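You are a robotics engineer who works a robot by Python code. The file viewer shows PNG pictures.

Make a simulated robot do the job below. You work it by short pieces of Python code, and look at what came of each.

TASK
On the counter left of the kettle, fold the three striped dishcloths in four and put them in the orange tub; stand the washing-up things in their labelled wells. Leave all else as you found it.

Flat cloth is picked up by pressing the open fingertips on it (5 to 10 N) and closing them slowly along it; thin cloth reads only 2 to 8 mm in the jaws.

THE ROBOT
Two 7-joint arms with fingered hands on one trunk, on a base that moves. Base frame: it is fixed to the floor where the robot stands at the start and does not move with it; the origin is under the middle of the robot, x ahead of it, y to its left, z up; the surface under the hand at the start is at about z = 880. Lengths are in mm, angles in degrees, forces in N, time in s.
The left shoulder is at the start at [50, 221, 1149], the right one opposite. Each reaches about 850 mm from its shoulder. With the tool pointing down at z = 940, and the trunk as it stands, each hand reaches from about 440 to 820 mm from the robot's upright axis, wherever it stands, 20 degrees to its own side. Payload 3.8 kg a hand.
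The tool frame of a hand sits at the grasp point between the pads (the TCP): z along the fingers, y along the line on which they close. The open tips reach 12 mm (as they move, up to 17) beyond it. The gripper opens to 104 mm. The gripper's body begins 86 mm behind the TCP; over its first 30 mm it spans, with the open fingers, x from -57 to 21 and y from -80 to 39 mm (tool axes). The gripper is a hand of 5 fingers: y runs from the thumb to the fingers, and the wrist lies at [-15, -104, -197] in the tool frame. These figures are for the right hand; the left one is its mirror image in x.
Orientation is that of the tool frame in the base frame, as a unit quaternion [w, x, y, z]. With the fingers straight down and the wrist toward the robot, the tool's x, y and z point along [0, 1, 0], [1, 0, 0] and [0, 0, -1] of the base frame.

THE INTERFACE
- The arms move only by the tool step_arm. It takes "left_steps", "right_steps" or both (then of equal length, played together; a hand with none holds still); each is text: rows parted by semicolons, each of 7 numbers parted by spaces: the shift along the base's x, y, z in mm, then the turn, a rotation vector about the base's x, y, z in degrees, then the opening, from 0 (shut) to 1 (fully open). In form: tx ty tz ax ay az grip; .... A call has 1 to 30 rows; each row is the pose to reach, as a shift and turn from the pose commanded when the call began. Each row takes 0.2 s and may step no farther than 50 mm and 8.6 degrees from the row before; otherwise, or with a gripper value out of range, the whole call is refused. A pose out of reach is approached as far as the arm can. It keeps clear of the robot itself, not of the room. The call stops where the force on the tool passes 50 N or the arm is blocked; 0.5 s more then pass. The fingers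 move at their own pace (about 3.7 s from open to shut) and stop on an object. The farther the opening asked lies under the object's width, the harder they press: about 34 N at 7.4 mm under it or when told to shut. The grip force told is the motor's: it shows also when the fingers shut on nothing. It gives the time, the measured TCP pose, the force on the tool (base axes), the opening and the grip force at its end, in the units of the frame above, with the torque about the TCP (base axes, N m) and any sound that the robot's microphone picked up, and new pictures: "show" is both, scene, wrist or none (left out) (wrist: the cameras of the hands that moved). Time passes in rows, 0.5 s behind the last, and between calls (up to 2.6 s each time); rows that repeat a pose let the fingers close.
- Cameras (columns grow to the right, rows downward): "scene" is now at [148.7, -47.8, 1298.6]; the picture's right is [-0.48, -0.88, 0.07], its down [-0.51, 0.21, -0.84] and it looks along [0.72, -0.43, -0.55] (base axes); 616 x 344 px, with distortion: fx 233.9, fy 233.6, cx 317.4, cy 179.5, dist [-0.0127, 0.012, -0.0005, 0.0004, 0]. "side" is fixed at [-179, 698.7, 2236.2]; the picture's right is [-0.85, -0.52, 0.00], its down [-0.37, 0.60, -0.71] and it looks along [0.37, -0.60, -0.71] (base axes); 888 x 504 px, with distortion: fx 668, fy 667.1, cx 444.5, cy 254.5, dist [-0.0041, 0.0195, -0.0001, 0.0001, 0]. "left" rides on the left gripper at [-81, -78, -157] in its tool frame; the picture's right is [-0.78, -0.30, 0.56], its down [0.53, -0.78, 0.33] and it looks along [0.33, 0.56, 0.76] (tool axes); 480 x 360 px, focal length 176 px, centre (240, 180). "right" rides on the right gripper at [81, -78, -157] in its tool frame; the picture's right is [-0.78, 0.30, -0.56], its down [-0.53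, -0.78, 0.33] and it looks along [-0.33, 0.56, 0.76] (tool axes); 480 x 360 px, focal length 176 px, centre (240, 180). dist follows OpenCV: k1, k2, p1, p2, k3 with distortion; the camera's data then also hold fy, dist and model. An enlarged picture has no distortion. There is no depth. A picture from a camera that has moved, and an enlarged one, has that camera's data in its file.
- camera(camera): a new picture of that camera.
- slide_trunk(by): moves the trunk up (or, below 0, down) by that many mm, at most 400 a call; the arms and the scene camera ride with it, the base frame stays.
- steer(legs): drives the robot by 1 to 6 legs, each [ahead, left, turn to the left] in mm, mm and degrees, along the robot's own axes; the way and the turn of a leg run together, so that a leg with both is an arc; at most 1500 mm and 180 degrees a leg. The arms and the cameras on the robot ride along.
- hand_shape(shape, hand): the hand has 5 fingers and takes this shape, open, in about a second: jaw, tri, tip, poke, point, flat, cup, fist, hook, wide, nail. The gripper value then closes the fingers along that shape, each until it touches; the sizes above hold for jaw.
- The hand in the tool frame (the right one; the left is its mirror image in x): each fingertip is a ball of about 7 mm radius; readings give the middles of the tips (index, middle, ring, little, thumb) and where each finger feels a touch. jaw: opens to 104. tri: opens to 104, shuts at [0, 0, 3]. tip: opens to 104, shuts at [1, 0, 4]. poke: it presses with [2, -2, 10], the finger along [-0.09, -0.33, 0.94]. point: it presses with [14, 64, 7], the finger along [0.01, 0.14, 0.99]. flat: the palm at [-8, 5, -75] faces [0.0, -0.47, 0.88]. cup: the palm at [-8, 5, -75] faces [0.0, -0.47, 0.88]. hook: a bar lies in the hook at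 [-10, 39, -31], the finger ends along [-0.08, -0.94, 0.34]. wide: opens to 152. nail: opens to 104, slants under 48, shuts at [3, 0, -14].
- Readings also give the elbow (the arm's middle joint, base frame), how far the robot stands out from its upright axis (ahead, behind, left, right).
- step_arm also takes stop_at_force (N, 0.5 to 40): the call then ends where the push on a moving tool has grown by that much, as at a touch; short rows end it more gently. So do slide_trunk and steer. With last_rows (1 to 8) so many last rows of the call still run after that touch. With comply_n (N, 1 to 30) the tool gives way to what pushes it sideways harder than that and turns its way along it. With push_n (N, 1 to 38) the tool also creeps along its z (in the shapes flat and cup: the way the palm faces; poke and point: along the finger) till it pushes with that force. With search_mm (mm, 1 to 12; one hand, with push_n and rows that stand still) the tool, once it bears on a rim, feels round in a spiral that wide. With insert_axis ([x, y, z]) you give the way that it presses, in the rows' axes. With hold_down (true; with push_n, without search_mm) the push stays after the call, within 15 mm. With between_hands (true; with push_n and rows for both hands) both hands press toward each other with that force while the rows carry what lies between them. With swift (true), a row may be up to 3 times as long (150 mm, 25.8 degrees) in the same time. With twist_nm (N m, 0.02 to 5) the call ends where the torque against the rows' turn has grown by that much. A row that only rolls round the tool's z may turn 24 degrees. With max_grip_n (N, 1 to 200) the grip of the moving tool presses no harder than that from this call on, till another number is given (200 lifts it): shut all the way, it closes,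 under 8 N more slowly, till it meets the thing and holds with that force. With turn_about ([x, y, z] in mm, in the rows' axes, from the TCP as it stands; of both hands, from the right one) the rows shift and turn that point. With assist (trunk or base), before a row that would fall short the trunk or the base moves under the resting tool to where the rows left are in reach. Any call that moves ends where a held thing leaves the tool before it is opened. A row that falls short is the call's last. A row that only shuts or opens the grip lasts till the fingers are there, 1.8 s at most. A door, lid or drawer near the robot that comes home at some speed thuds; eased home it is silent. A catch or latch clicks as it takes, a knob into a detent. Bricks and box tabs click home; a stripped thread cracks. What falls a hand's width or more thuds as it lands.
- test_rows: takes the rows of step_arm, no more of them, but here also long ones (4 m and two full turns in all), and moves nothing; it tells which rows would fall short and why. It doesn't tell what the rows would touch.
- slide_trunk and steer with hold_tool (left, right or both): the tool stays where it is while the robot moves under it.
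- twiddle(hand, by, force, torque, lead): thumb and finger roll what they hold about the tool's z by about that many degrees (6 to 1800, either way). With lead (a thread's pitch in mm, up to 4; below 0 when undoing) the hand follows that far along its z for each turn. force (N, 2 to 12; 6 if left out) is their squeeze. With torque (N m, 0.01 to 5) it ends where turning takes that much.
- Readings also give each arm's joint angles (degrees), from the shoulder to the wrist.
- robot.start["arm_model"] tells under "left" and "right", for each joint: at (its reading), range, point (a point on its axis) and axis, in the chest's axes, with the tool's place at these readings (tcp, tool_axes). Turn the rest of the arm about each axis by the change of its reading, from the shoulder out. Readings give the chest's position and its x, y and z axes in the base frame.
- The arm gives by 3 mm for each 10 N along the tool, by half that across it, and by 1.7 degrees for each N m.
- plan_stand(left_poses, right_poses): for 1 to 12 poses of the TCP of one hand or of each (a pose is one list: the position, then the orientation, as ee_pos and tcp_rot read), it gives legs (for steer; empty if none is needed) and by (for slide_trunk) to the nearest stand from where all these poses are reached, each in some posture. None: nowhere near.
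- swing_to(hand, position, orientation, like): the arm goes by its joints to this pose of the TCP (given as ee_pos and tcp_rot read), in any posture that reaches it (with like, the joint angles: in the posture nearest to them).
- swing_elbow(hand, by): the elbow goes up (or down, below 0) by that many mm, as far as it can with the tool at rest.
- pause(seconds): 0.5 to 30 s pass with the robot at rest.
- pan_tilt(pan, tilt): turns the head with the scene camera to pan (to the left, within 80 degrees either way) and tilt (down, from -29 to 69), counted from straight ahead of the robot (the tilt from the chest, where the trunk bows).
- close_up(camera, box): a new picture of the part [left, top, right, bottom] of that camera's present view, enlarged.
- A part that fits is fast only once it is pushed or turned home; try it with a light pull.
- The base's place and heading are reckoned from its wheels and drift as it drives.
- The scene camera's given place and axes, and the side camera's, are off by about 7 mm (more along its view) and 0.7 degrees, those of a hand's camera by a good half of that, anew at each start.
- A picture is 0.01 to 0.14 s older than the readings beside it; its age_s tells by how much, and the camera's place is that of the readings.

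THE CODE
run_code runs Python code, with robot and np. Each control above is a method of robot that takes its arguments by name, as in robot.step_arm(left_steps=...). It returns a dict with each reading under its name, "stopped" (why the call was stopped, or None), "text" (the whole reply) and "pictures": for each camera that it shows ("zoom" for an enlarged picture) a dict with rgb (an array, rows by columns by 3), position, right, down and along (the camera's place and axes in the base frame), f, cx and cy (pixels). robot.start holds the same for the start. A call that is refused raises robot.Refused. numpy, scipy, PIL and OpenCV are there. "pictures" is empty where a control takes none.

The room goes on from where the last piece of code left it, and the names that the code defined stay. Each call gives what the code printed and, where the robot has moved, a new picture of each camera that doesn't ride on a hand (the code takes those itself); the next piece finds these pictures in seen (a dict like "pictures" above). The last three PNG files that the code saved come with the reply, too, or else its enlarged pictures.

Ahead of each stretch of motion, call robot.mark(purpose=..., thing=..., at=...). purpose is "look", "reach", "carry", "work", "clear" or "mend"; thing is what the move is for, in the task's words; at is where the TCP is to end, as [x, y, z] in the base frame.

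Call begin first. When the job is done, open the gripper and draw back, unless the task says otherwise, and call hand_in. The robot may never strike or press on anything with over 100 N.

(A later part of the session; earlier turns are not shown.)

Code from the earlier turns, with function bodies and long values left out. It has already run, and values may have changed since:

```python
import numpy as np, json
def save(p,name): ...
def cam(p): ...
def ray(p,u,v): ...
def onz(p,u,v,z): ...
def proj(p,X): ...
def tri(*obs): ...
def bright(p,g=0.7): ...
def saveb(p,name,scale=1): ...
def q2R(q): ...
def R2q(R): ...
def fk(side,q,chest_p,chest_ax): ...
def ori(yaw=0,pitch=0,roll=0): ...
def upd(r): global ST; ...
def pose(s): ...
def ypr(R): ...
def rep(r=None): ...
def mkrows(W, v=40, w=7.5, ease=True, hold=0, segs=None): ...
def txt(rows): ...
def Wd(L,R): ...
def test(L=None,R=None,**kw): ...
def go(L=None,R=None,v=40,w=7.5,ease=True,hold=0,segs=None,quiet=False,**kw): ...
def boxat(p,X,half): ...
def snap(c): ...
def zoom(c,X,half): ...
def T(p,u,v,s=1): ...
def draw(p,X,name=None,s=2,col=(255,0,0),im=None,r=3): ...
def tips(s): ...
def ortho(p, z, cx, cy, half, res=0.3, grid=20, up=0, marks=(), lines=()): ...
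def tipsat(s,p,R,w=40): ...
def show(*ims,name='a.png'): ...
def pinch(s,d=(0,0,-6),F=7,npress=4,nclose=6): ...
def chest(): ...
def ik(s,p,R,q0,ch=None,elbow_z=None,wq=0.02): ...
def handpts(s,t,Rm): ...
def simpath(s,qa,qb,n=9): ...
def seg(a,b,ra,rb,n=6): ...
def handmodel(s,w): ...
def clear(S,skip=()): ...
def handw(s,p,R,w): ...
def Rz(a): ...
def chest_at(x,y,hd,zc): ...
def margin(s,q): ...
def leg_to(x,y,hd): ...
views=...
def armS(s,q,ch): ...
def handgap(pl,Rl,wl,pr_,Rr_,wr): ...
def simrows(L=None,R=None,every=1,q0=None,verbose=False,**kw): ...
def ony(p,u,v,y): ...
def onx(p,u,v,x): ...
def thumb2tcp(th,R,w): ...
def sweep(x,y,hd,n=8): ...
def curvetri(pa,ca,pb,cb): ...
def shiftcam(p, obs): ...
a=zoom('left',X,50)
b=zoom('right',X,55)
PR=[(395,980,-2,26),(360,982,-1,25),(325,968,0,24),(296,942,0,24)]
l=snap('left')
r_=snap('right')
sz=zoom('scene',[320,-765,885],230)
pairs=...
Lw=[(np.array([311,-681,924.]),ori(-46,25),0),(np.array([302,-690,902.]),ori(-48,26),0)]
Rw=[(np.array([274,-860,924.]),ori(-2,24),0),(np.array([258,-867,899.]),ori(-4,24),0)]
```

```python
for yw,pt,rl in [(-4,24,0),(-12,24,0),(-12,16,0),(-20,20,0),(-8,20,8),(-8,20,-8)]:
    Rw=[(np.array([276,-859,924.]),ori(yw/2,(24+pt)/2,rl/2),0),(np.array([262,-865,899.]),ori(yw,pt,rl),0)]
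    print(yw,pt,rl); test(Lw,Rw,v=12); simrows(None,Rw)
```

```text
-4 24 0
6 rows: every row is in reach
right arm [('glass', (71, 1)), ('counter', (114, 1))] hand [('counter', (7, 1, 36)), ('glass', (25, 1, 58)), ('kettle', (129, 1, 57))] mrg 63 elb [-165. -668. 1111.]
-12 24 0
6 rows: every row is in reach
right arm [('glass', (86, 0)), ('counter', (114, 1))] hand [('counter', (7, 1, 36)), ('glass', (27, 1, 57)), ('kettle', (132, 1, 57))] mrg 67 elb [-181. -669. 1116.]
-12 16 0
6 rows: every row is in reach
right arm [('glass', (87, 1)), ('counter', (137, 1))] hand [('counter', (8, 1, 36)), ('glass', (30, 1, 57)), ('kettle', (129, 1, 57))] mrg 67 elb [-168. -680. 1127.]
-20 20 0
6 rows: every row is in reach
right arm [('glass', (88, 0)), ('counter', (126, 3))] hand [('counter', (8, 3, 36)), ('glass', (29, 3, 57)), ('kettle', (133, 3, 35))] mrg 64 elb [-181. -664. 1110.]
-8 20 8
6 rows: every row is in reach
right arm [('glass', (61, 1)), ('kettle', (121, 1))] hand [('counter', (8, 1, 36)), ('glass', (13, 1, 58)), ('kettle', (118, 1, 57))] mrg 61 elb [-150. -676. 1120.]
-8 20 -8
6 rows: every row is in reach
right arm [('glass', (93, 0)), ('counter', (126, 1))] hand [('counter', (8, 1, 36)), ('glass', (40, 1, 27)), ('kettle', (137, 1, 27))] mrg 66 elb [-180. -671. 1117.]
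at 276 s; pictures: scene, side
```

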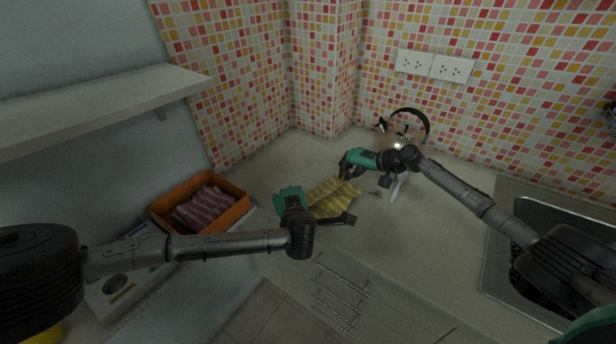

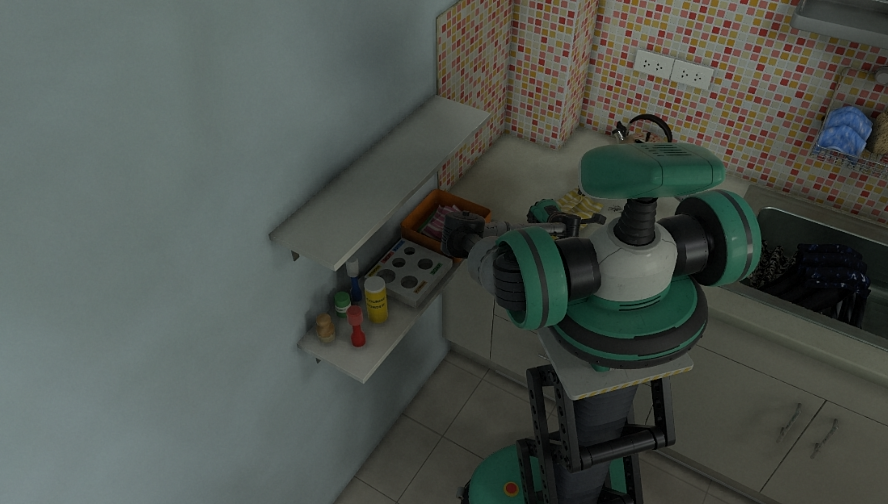

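```python
Lw=[(np.array([312,-680,922.]),ori(-46,25),0),(np.array([304,-688,902.]),ori(-48,26),0)]
Rw=[(np.array([277,-859,924.]),ori(-4,23,-4),0),(np.array([262,-865,899.]),ori(-8,22,-8),0)]
r=go(Lw,Rw,v=12)
l=snap('left'); r_=snap('right'); sz=zoom('scene',[320,-765,885],230)
show(ortho(l,885,320,-770,170,0.55),ortho(r_,885,320,-770,170,0.55),ortho(sz,885,320,-770,170,0.55),name='c.png')
views([300,-775,895],170,170,170)
```

```text
| left joints allow a turn about the tool's z of: [160.0, -70.0]
  | right joints allow a turn about the tool's z of: [0.0, 0.0]
L [ 303.6 -687.8  901.9] ypr [-48.   26.2   0.3] F [-0.2, -0.3, 0.1] w 0.0 gf 13.9 elb [351.1, -288.0, 1166.9] q [66, 6, -108, 82, -2, -71, 105]
R [ 262.6 -864.3  899. ] ypr [-8.1 22.3 -8.3] F [0.6, 0.2, 0.4] w 0.0 gf 14.1 elb [-185.9, -673.0, 1121.0] q [28, 47, -40, 79, 75, -21, -34]
t 277.5 base [-3.6, -270.9, -41.8] trunk [-373.0, 83.0] chest [-22.3, -254.7, 1302.7]
at 279 s; pictures: scene, side, c.png, a.png, b.png
```

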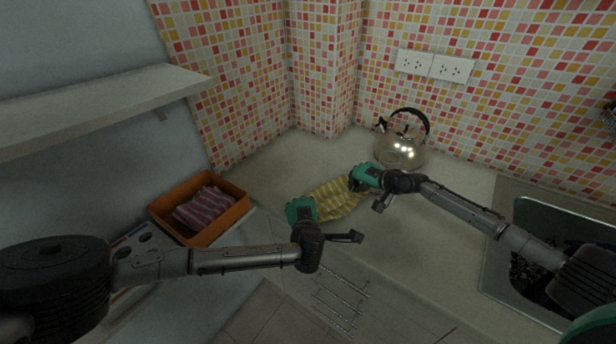

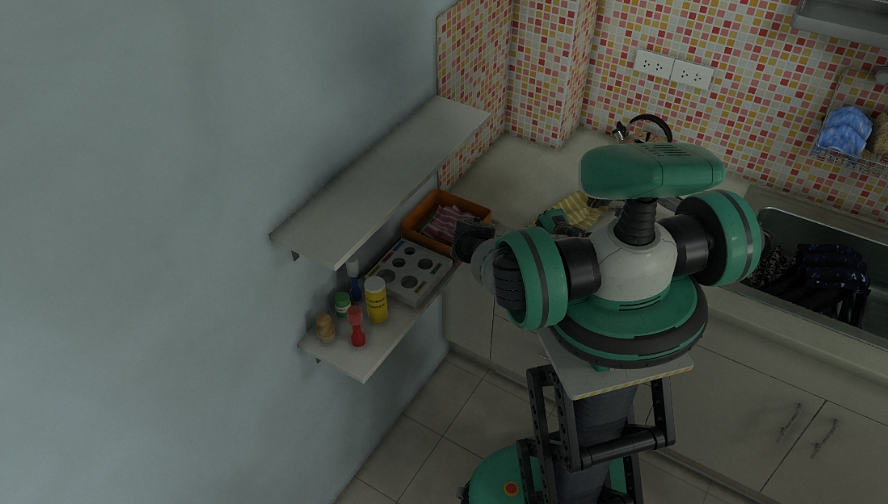

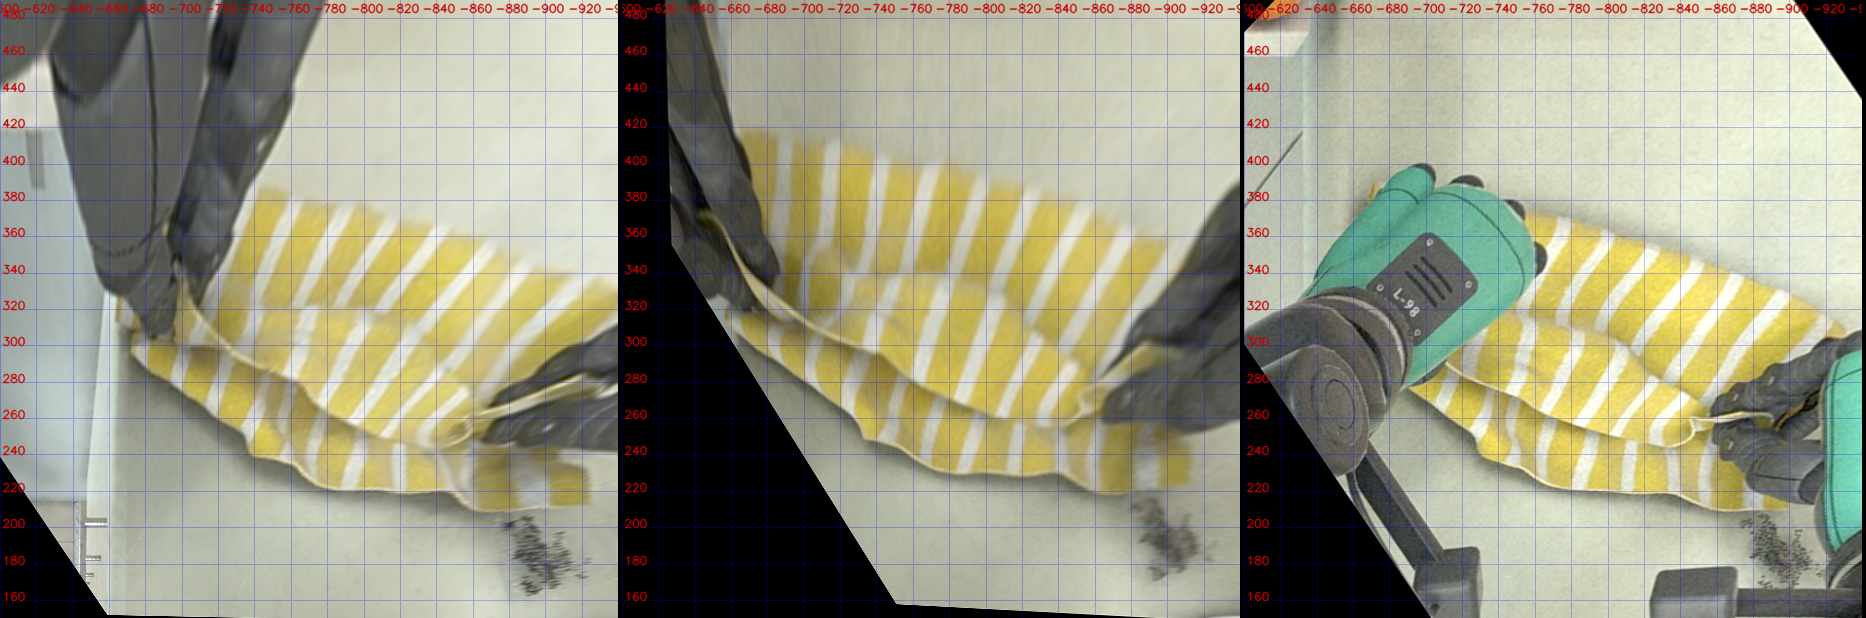

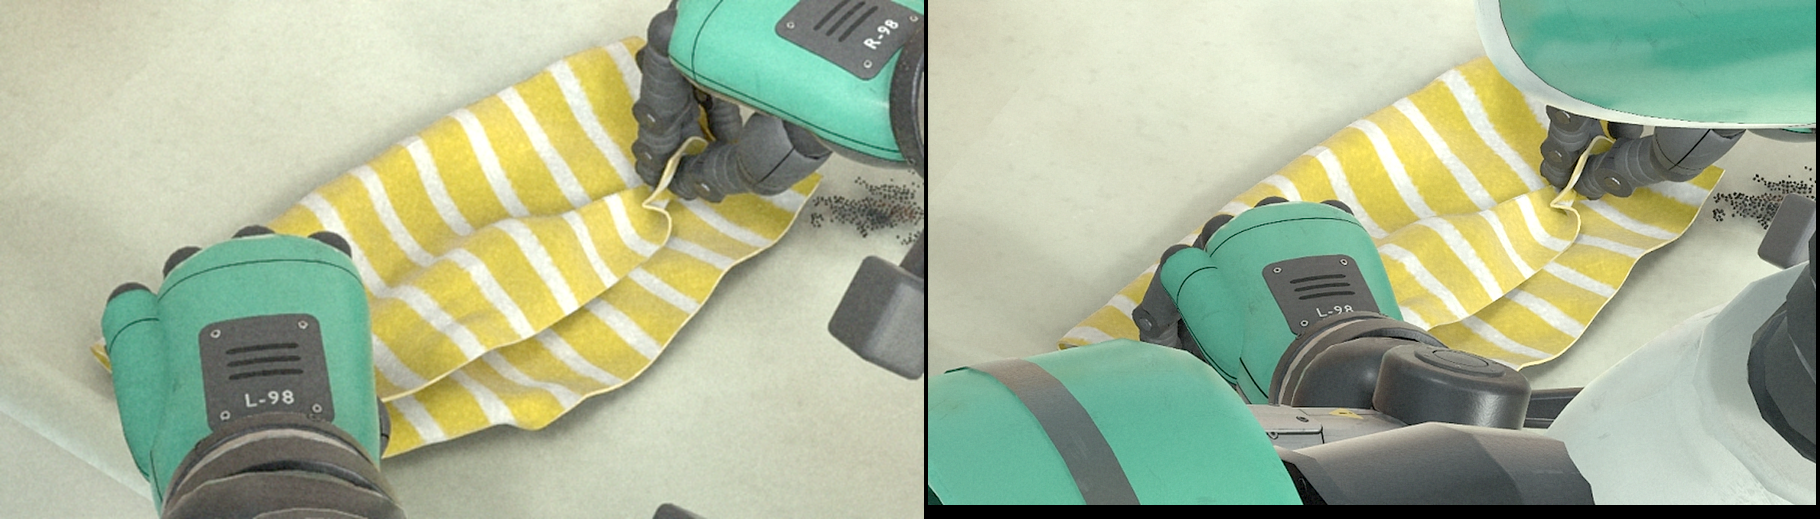

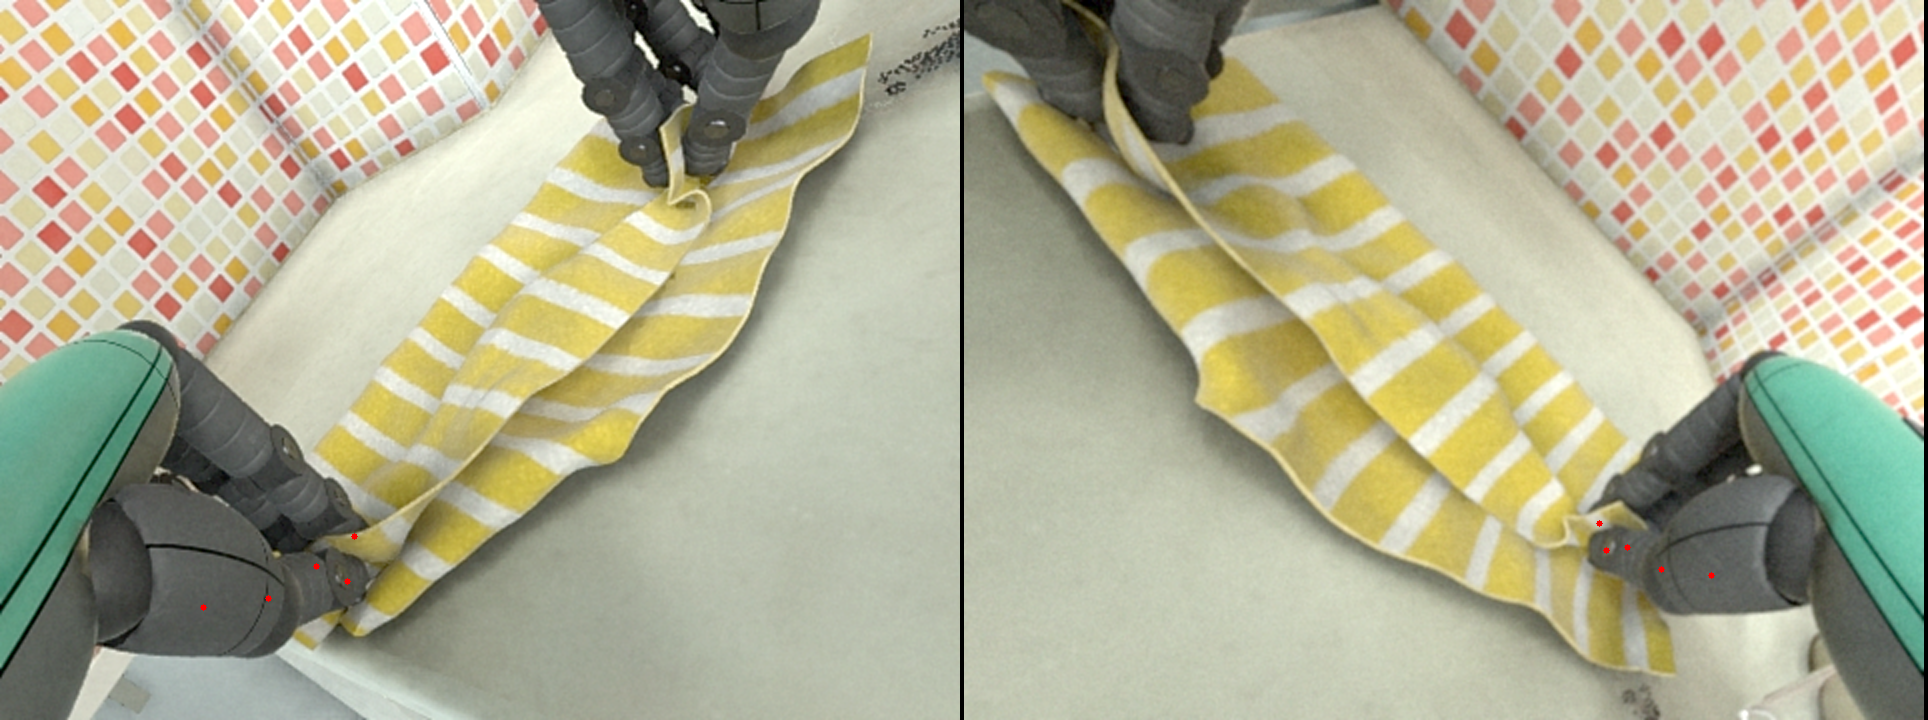

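```python
robot.mark(purpose='work',thing='yellow striped dishcloth (first fold)',at=[306,-837,893])
pr,Rr=pose('right'); pl,Rl=pose('left')
r=go([(np.array([304,-688,895.]),Rl,0)],[(np.array([262,-865,888.]),Rr,0)],segs=[3],ease=False,stop_at_force=3)
print(r['stopped'])
```

```text
STOPPED: stopped in row 3 (right hand): the force on the tool changed by as much as was asked; the commanded pose now lies on the row's line, as far along as the tool got
  | left joints allow a turn about the tool's z of: [160.0, -70.0]
  | right joints allow a turn about the tool's z of: [0.0, 0.0]
  | stopped in row 3 (right hand): the force on the tool changed by as much as was asked; the commanded pose now lies on the row's line, as far along as the tool got
L [ 304.1 -688.3  899. ] ypr [-48.   26.2   0.3] F [-0.3, -0.2, 0.1] w 0.0 gf 14.2 elb [350.1, -287.7, 1164.9] q [65, 6, -108, 82, -3, -71, 105]
R [ 261.9 -865.5  894.7] ypr [-8.1 22.2 -8.2] F [0.2, 0.6, 1.7] w 0.0 gf 13.6 elb [-184.0, -672.0, 1120.0] q [28, 46, -40, 78, 76, -21, -35]
t 280.1 base [-3.6, -270.9, -41.8] trunk [-373.0, 84.0] chest [-22.5, -254.5, 1302.7]
stopped in row 3 (right hand): the force on the tool changed by as much as was asked; the commanded pose now lies on the row's line, as far along as the tool got
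at 280 s; pictures: scene, side
```

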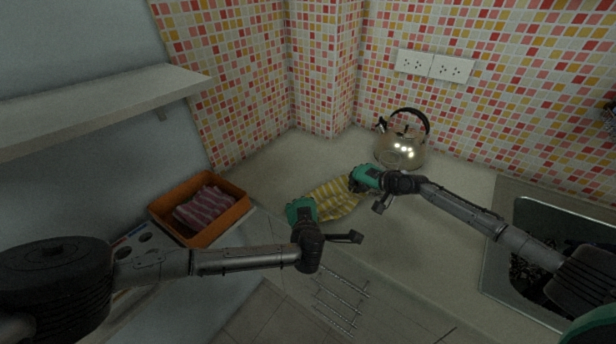

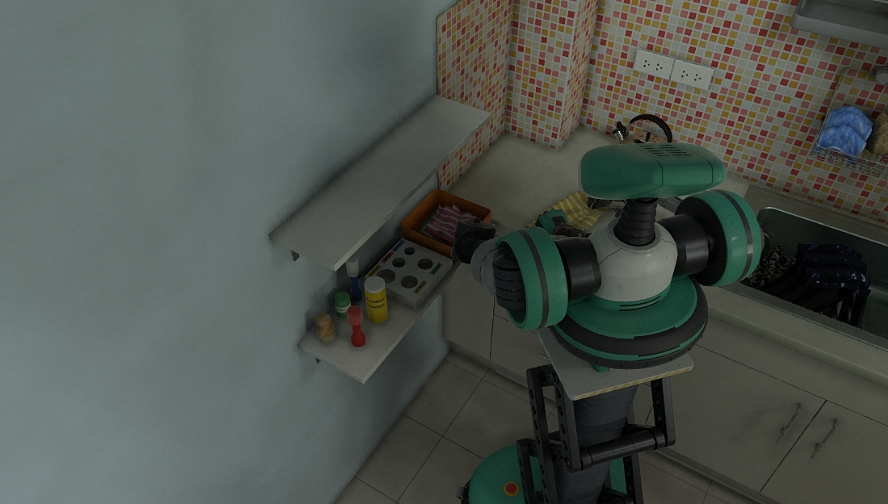

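```python
Lw=[(np.array([304,-686,894.]),ori(-47,26),0),(np.array([304,-655,893.]),ori(-40,26),0)]
Rw=[(np.array([266,-863,893.8]),ori(-7,22,-8),0),(np.array([308,-837,893.8]),ori(4,22,-8),0)]
test(Lw,Rw,segs=[1,6]); print(simrows(Lw,Rw))
r=go(Lw,Rw,segs=[1,6],ease=False)
l=snap('left'); r_=snap('right'); sz=zoom('scene',[320,-765,885],230)
show(ortho(l,885,320,-770,170,0.55),ortho(r_,885,320,-770,170,0.55),ortho(sz,885,320,-770,170,0.55),name='c.png')
views([320,-755,895],170,170,170)
```

```text
8 rows: every row is in reach
left arm [('ushelf', (120, 0)), ('counter', (147, 0))] hand [('counter', (1, 0, 36)), ('handles', (73, 1, 36)), ('lshelf', (132, 0, 27))] mrg 29 elb [ 349. -279. 1154.]
right arm [('glass', (77, 1)), ('counter', (115, 0))] hand [('counter', (2, 0, 36)), ('glass', (50, 0, 58)), ('kettle', (146, 0, 27))] mrg 60 elb [-136. -666. 1108.]
{'left': (120, 1), 'right': (77, 2)}
  | left joints allow a turn about the tool's z of: [180.0, -70.0]
  | right joints allow a turn about the tool's z of: [10.0, -60.0]
L [ 303.4 -654.   893.3] ypr [-40.3  26.1  -0.4] F [-0.2, -0.4, 0.4] w 0.0 gf 13.8 elb [350.1, -276.0, 1152.1] q [62, 8, -107, 86, -4, -80, 108]
R [ 307.8 -836.6  895.1] ypr [ 3.9 22.  -8.2] F [-0.5, -0.7, 3.2] w 0.0 gf 14.0 elb [-138.2, -667.9, 1110.1] q [34, 38, -40, 69, 91, -31, -60]
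t 285.0 base [-3.6, -270.9, -41.8] trunk [-373.0, 84.0] chest [-22.7, -254.2, 1302.7]
at 285 s; pictures: scene, side, c.png, a.png, b.png
```

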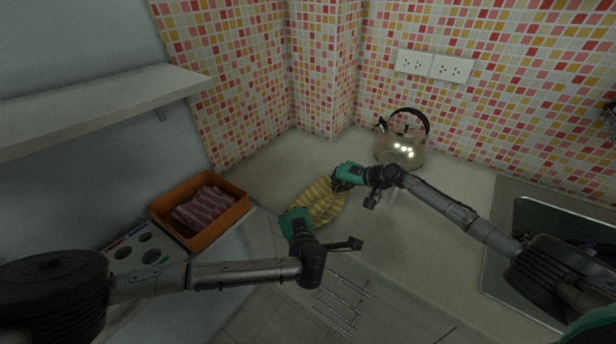

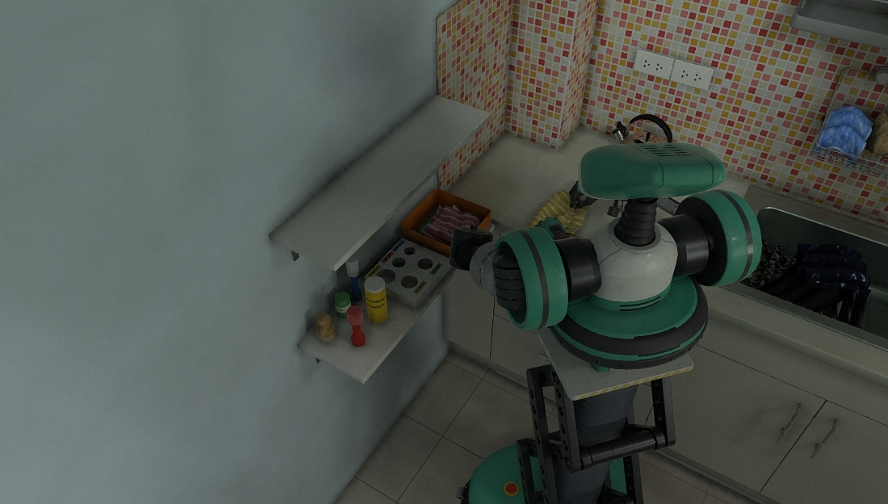

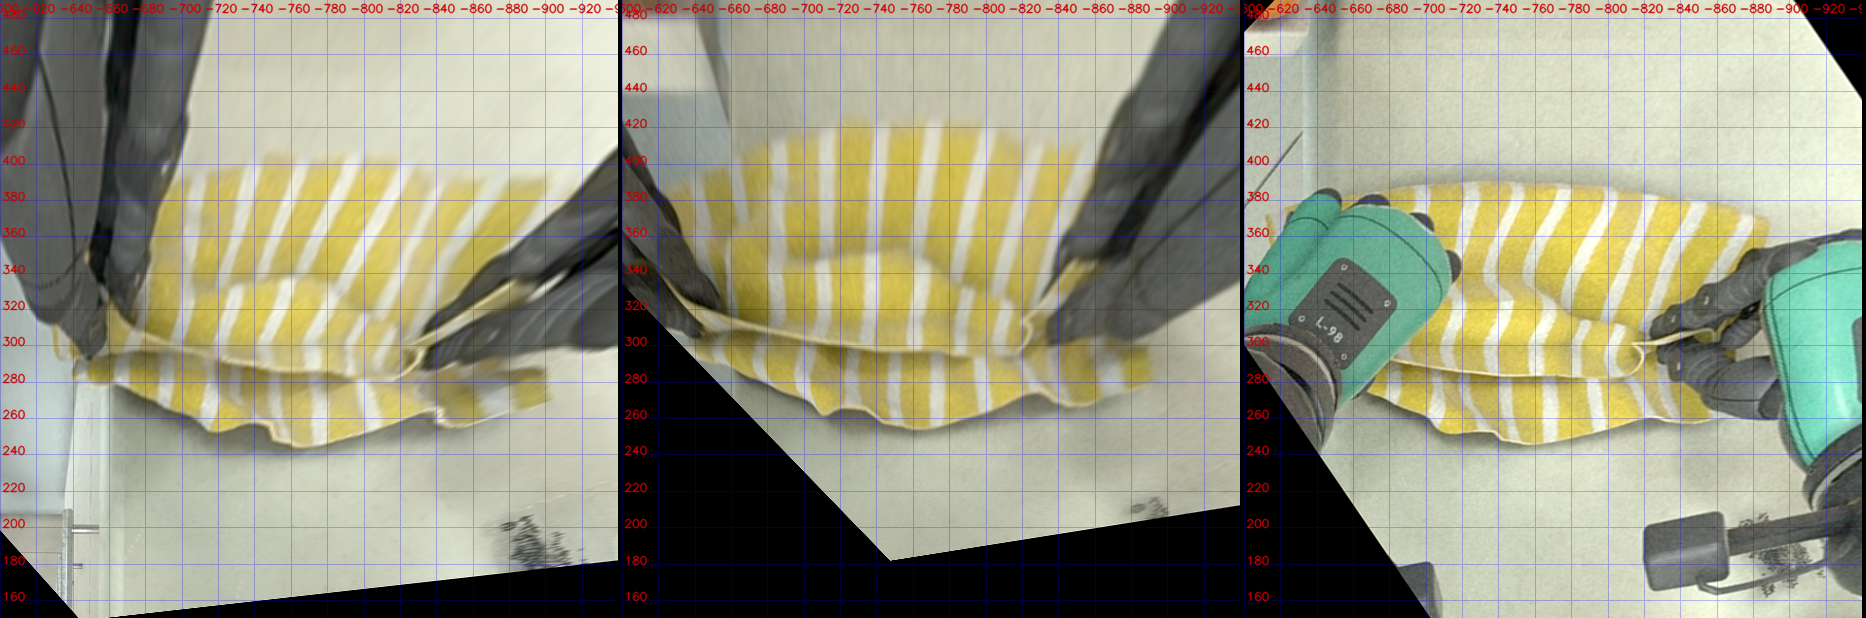

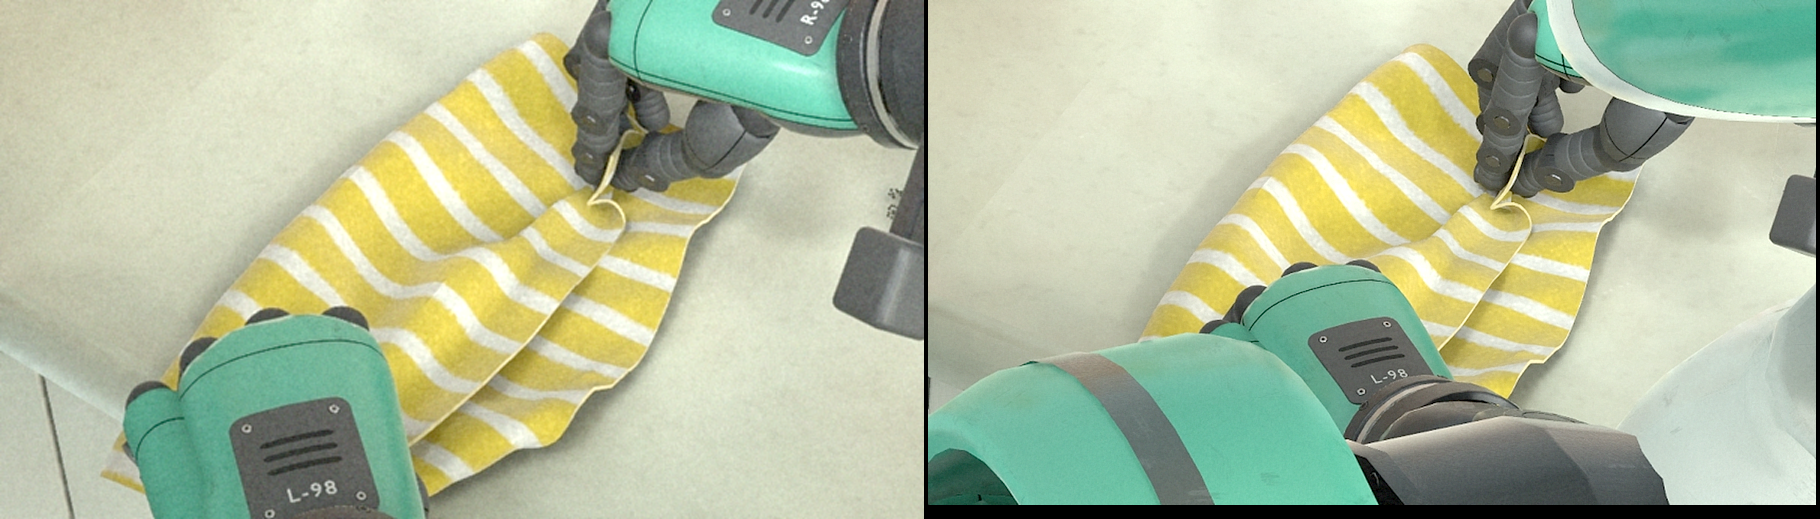

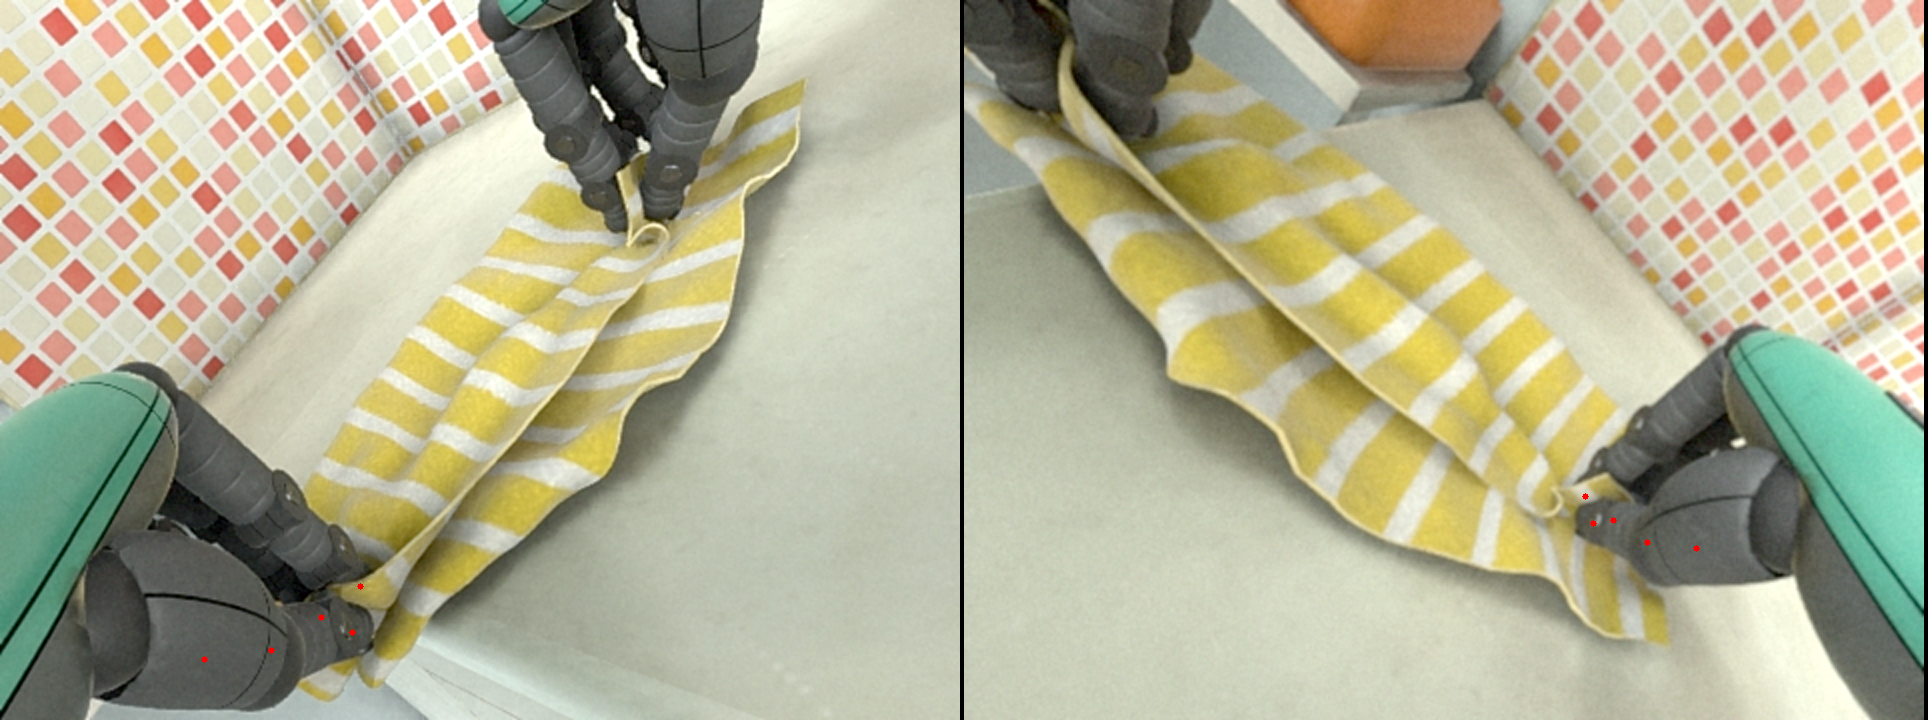

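```python
Lw=[(np.array([300,-654,905.]),ori(-41,26),0),(np.array([292,-655,907.]),ori(-42,27),0),(np.array([289,-655,900.]),ori(-42,27),0)]
Rw=[(np.array([301,-841,912.]),ori(3,23,-7),0),(np.array([282,-847,912.]),ori(0,24,-6),0),(np.array([277,-848,901.]),ori(-1,24,-6),0)]
test(Lw,Rw,segs=[1,2,1]); print(simrows(Lw,Rw))
r=go(Lw,Rw,segs=[1,2,1],ease=False)
l=snap('left'); r_=snap('right'); sz=zoom('scene',[320,-765,885],230)
show(ortho(l,885,320,-770,170,0.55),ortho(r_,885,320,-770,170,0.55),ortho(sz,885,320,-770,170,0.55),name='c.png')
views([310,-755,895],170,170,170)
```

```text
5 rows: every row is in reach
left arm [('ushelf', (116, 0)), ('counter', (162, 1))] hand [('counter', (12, 1, 36)), ('handles', (74, 1, 36)), ('lshelf', (143, 0, 27))] mrg 30 elb [ 348. -279. 1153.]
right arm [('glass', (83, 0)), ('counter', (116, 1))] hand [('counter', (9, 1, 36)), ('glass', (53, 1, 58)), ('kettle', (153, 1, 27))] mrg 64 elb [-170. -667. 1112.]
{'left': (116, 12), 'right': (83, 9)}
  | left joints allow a turn about the tool's z of: [180.0, -70.0]
  | right joints allow a turn about the tool's z of: [0.0, -70.0]
L [ 289.9 -655.6  899.9] ypr [-41.8  26.8   0.1] F [-0.3, -2.6, 0.1] w 0.0 gf 14.1 elb [347.9, -281.0, 1155.0] q [63, 7, -108, 87, -4, -82, 108]
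R [ 277.2 -847.6  899.2] ypr [-1.1 24.1 -5.7] F [0.8, 2.5, 0.3] w 0.0 gf 14.1 elb [-168.8, -666.0, 1110.8] q [28, 42, -36, 74, 94, -28, -58]
t 286.4 base [-3.6, -270.9, -41.8] trunk [-373.0, 84.0] chest [-22.4, -254.7, 1303.5]
at 288 s; pictures: scene, side, c.png, a.png, b.png
```

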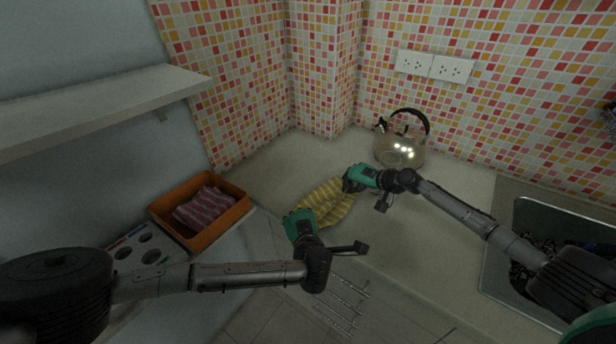

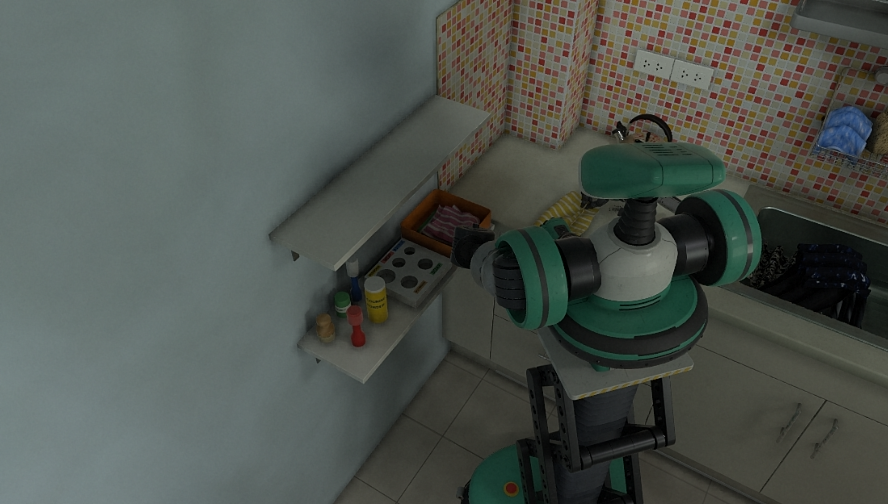

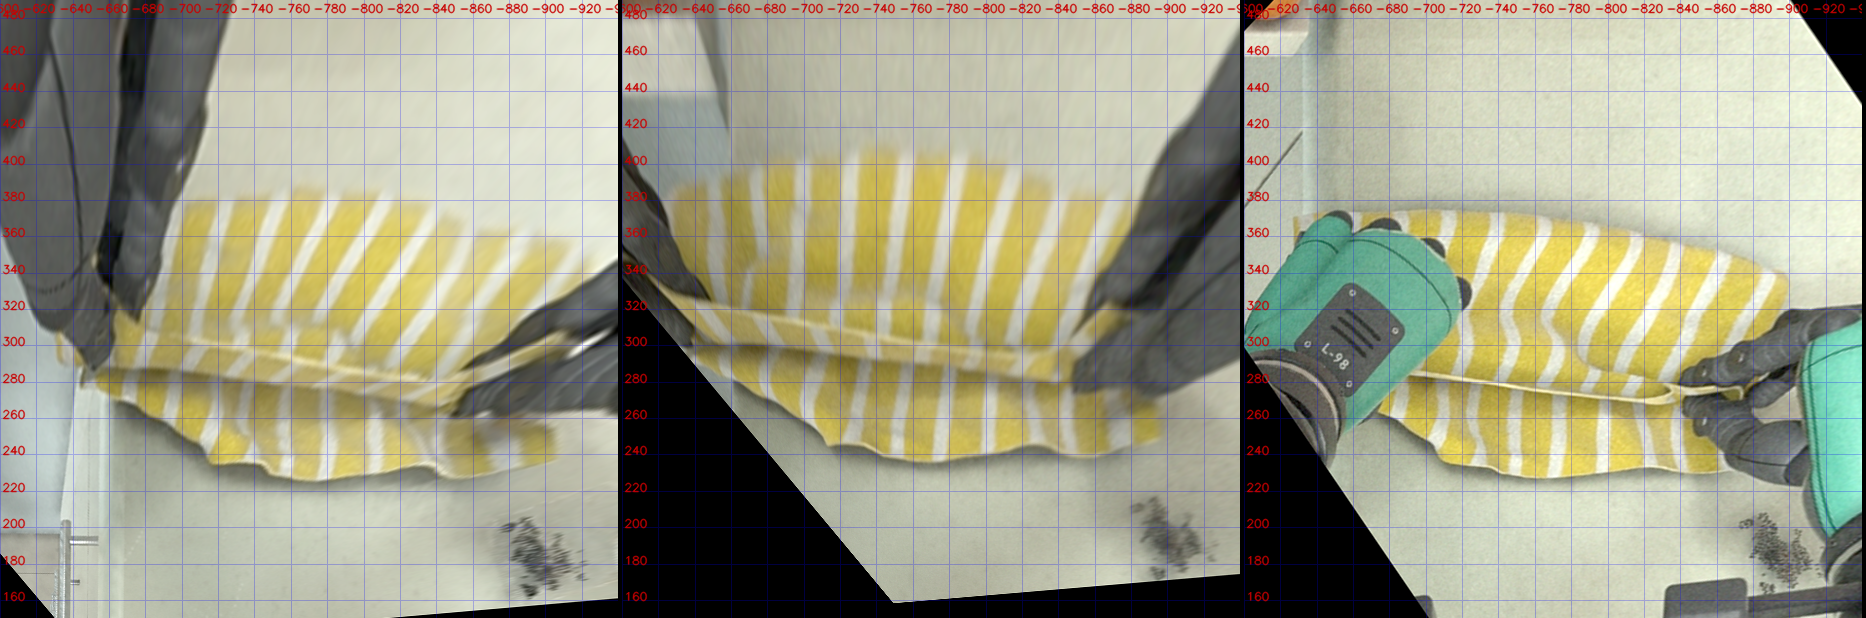

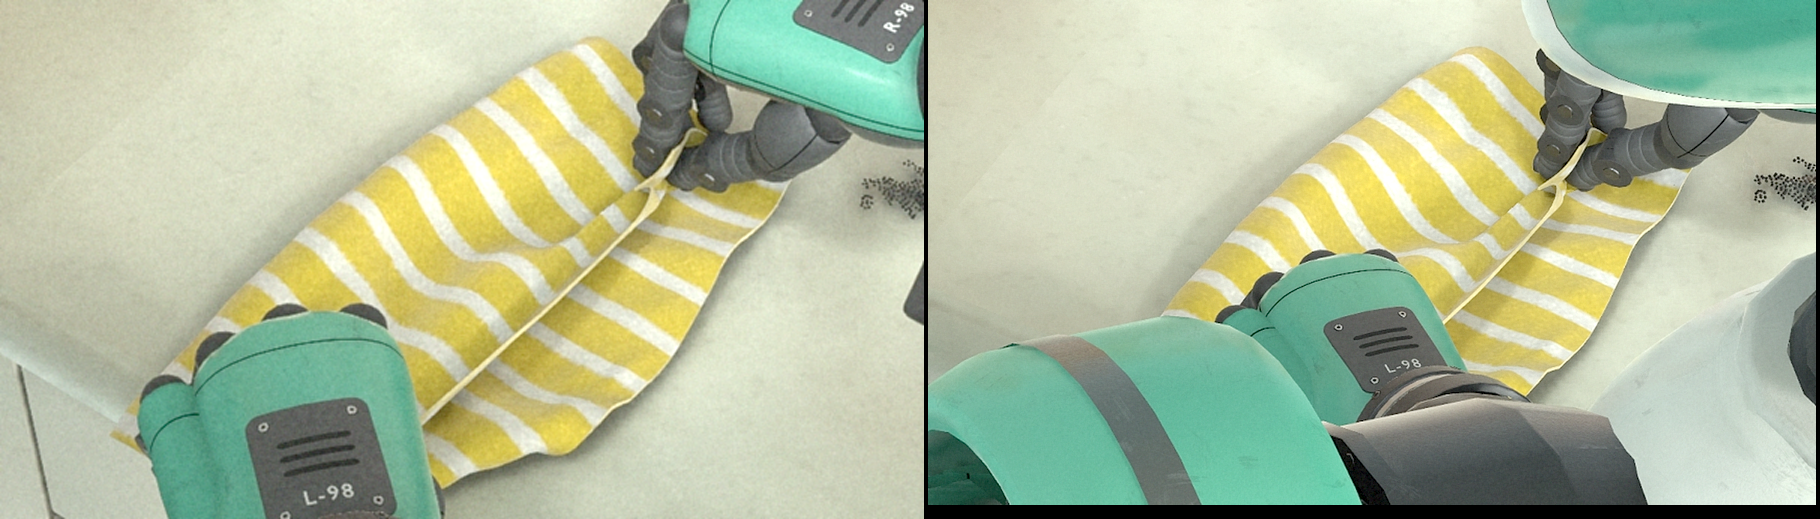

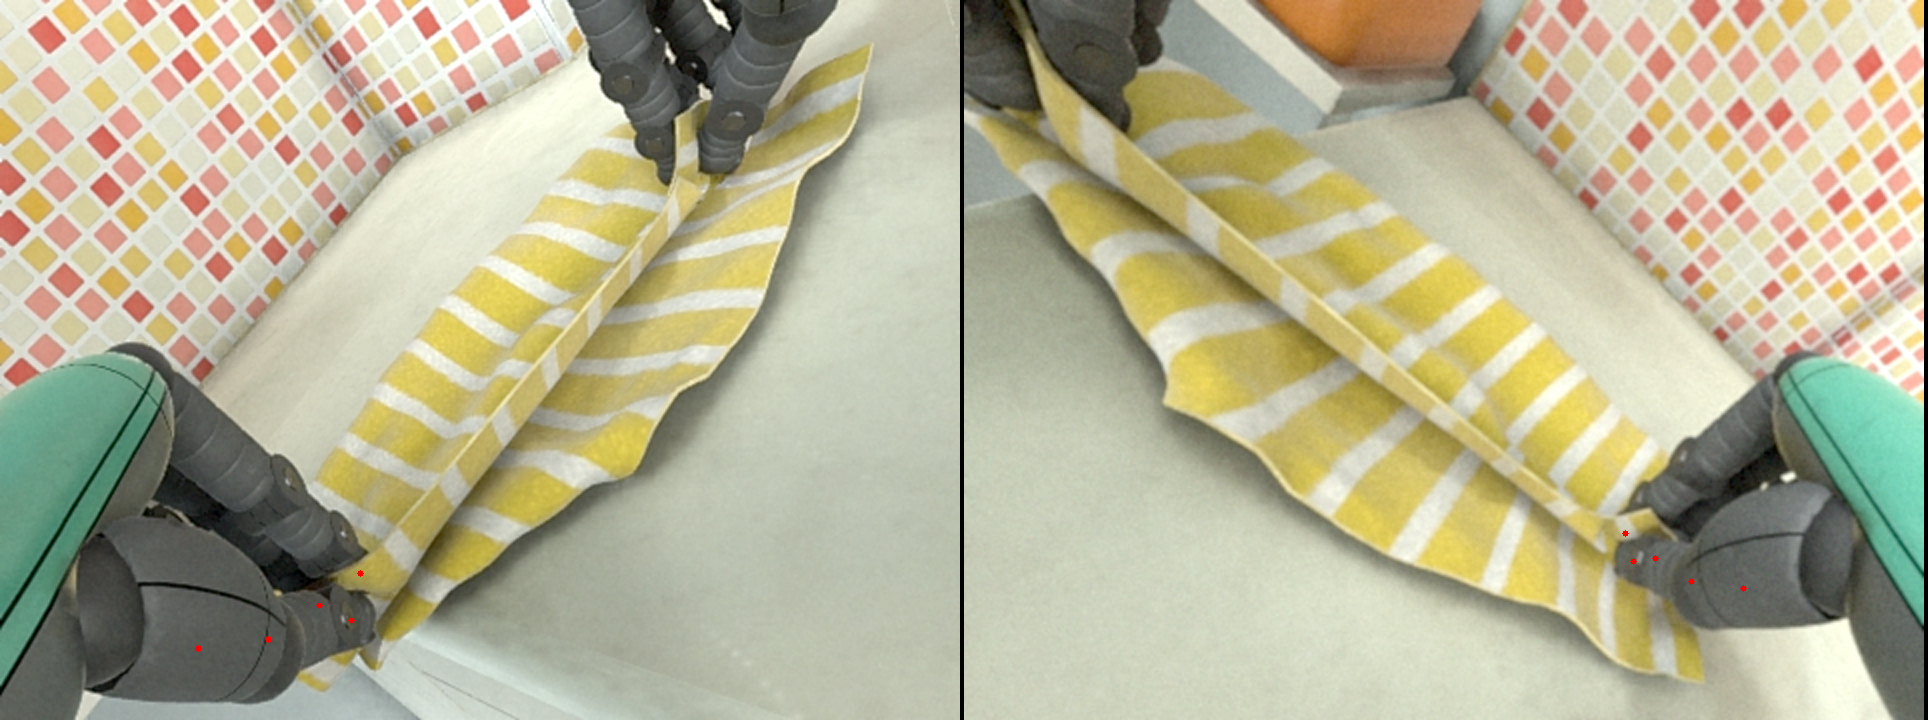

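```python
pr,Rr=pose('right')
for ty in (-770,-790):
  for yw,pt,w in [(-50,45,60),(-70,45,60),(-85,40,50),(-70,30,40),(-90,30,30),(-60,55,70)]:
    Rl=ori(yw,pt); pl=thumb2tcp(np.array([243,ty,889.]),Rl,w)
    tp=tipsat('left',pl,Rl,w)
    g1=handgap(pl,Rl,w,pr,Rr,0); 
    g2=handgap(pl+[35,8,0],Rl,w,pr+[13,-10,0],ori(6,24,-6),0)
    print(ty,yw,pt,w,np.round(pl),'gap',g1,g2,'index',np.round(tp[0]),'little',np.round(tp[3]))
```

```text
-770 -50 45 60 [ 258. -788.  918.] gap (np.float64(9.0), (np.int64(3), np.int64(47))) (np.float64(24.0), (np.int64(0), np.int64(5))) index [ 272. -814.  943.] little [ 303. -777.  955.]
-770 -70 45 60 [ 251. -792.  918.] gap (np.float64(7.0), (np.int64(3), np.int64(47))) (np.float64(16.0), (np.int64(0), np.int64(5))) index [ 255. -821.  943.] little [ 297. -797.  955.]
-770 -85 40 50 [ 245. -792.  913.] gap (np.float64(6.0), (np.int64(0), np.int64(41))) (np.float64(21.0), (np.int64(9), np.int64(3))) index [ 241. -819.  932.] little [ 288. -808.  945.]
-770 -70 30 40 [ 250. -791.  906.] gap (np.float64(11.0), (np.int64(0), np.int64(40))) (np.float64(23.0), (np.int64(3), np.int64(6))) index [ 253. -816.  917.] little [ 297. -795.  932.]
-770 -90 30 30 [ 243. -787.  904.] gap (np.float64(15.0), (np.int64(1), np.int64(41))) (np.float64(30.0), (np.int64(12), np.int64(6))) index [ 237. -808.  912.] little [ 285. -804.  927.]
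-770 -60 55 70 [ 254. -788.  926.] gap (np.float64(7.0), (np.int64(1), np.int64(47))) (np.float64(20.0), (np.int64(0), np.int64(6))) index [ 262. -815.  959.] little [ 298. -781.  970.]
-790 -50 45 60 [ 258. -808.  918.] gap (np.float64(-6.0), (np.int64(3), np.int64(47))) (np.float64(5.0), (np.int64(0), np.int64(5))) index [ 272. -834.  943.] little [ 303. -797.  955.]
-790 -70 45 60 [ 251. -812.  918.] gap (np.float64(-8.0), (np.int64(18), np.int64(5))) (np.float64(-3.0), (np.int64(0), np.int64(5))) index [ 255. -841.  943.] little [ 297. -817.  955.]
-790 -85 40 50 [ 245. -812.  913.] gap (np.float64(-7.0), (np.int64(0), np.int64(41))) (np.float64(2.0), (np.int64(9), np.int64(3))) index [ 241. -839.  932.] little [ 288. -828.  945.]
-790 -70 30 40 [ 250. -811.  906.] gap (np.float64(-5.0), (np.int64(0), np.int64(38))) (np.float64(4.0), (np.int64(3), np.int64(6))) index [ 253. -836.  917.] little [ 297. -815.  932.]
-790 -90 30 30 [ 243. -807.  904.] gap (np.float64(-4.0), (np.int64(1), np.int64(41))) (np.float64(11.0), (np.int64(12), np.int64(5))) index [ 237. -828.  912.] little [ 285. -824.  927.]
-790 -60 55 70 [ 254. -808.  926.] gap (np.float64(-9.0), (np.int64(9), np.int64(6))) (np.float64(0.0), (np.int64(0), np.int64(6))) index [ 262. -835.  959.] little [ 298. -801.  970.]
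at 288 s; pictures: none, as the robot has not moved
```

```python
pl,Rl=pose('left')
ty=Rl.apply([0,1,0]); th=np.array([ty[0],ty[1],0]); th/=np.linalg.norm(th)
Lw=[(pl-th*11+[0,0,5],Rl,0.24),(pl-th*16+[0,0,22],ori(-46,22),0.26),(np.array([272,-660,950.]),ori(-58,16),0.26)]
test(Lw,None,segs=[4,1,2]); print(simrows(Lw,None))
robot.mark(purpose='clear',thing='yellow striped dishcloth (left corner)',at=[272,-660,950])
r=go(Lw,None,segs=[4,1,2],ease=False)
l=snap('left'); r_=snap('right'); sz=zoom('scene',[320,-765,885],230)
show(ortho(l,885,320,-770,170,0.55),ortho(r_,885,320,-770,170,0.55),ortho(sz,885,320,-770,170,0.55),name='c.png')
views([300,-755,895],170,170,170)
```

```text
8 rows: every row is in reach
left arm [('ushelf', (66, 3)), ('counter', (174, 0))] hand [('counter', (25, 0, 36)), ('handles', (73, 0, 36)), ('lshelf', (153, 0, 27))] mrg 31 elb [ 388. -264. 1201.]
{'left': (66, 25)}
  | left joints allow a turn about the tool's z of: [70.0, -100.0]
L [ 272.1 -659.8  950.1] ypr [-58.4  16.    0.4] F [-0.2, -0.1, -0.1] w 29.1 gf 0.0 elb [388.1, -264.0, 1201.2] q [72, 15, -103, 99, 13, -68, 91]
R [ 277.1 -848.6  899.2] ypr [-1.1 24.  -5.8] F [0.7, 0.0, 0.1] w 0.0 gf 13.9 elb [-168.8, -666.0, 1110.8] q [28, 42, -36, 74, 94, -28, -58]
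t 292.5 base [-3.7, -270.9, -41.8] trunk [-373.0, 84.0] chest [-22.3, -254.9, 1303.2]
at 294 s; pictures: scene, side, c.png, a.png, b.png
```

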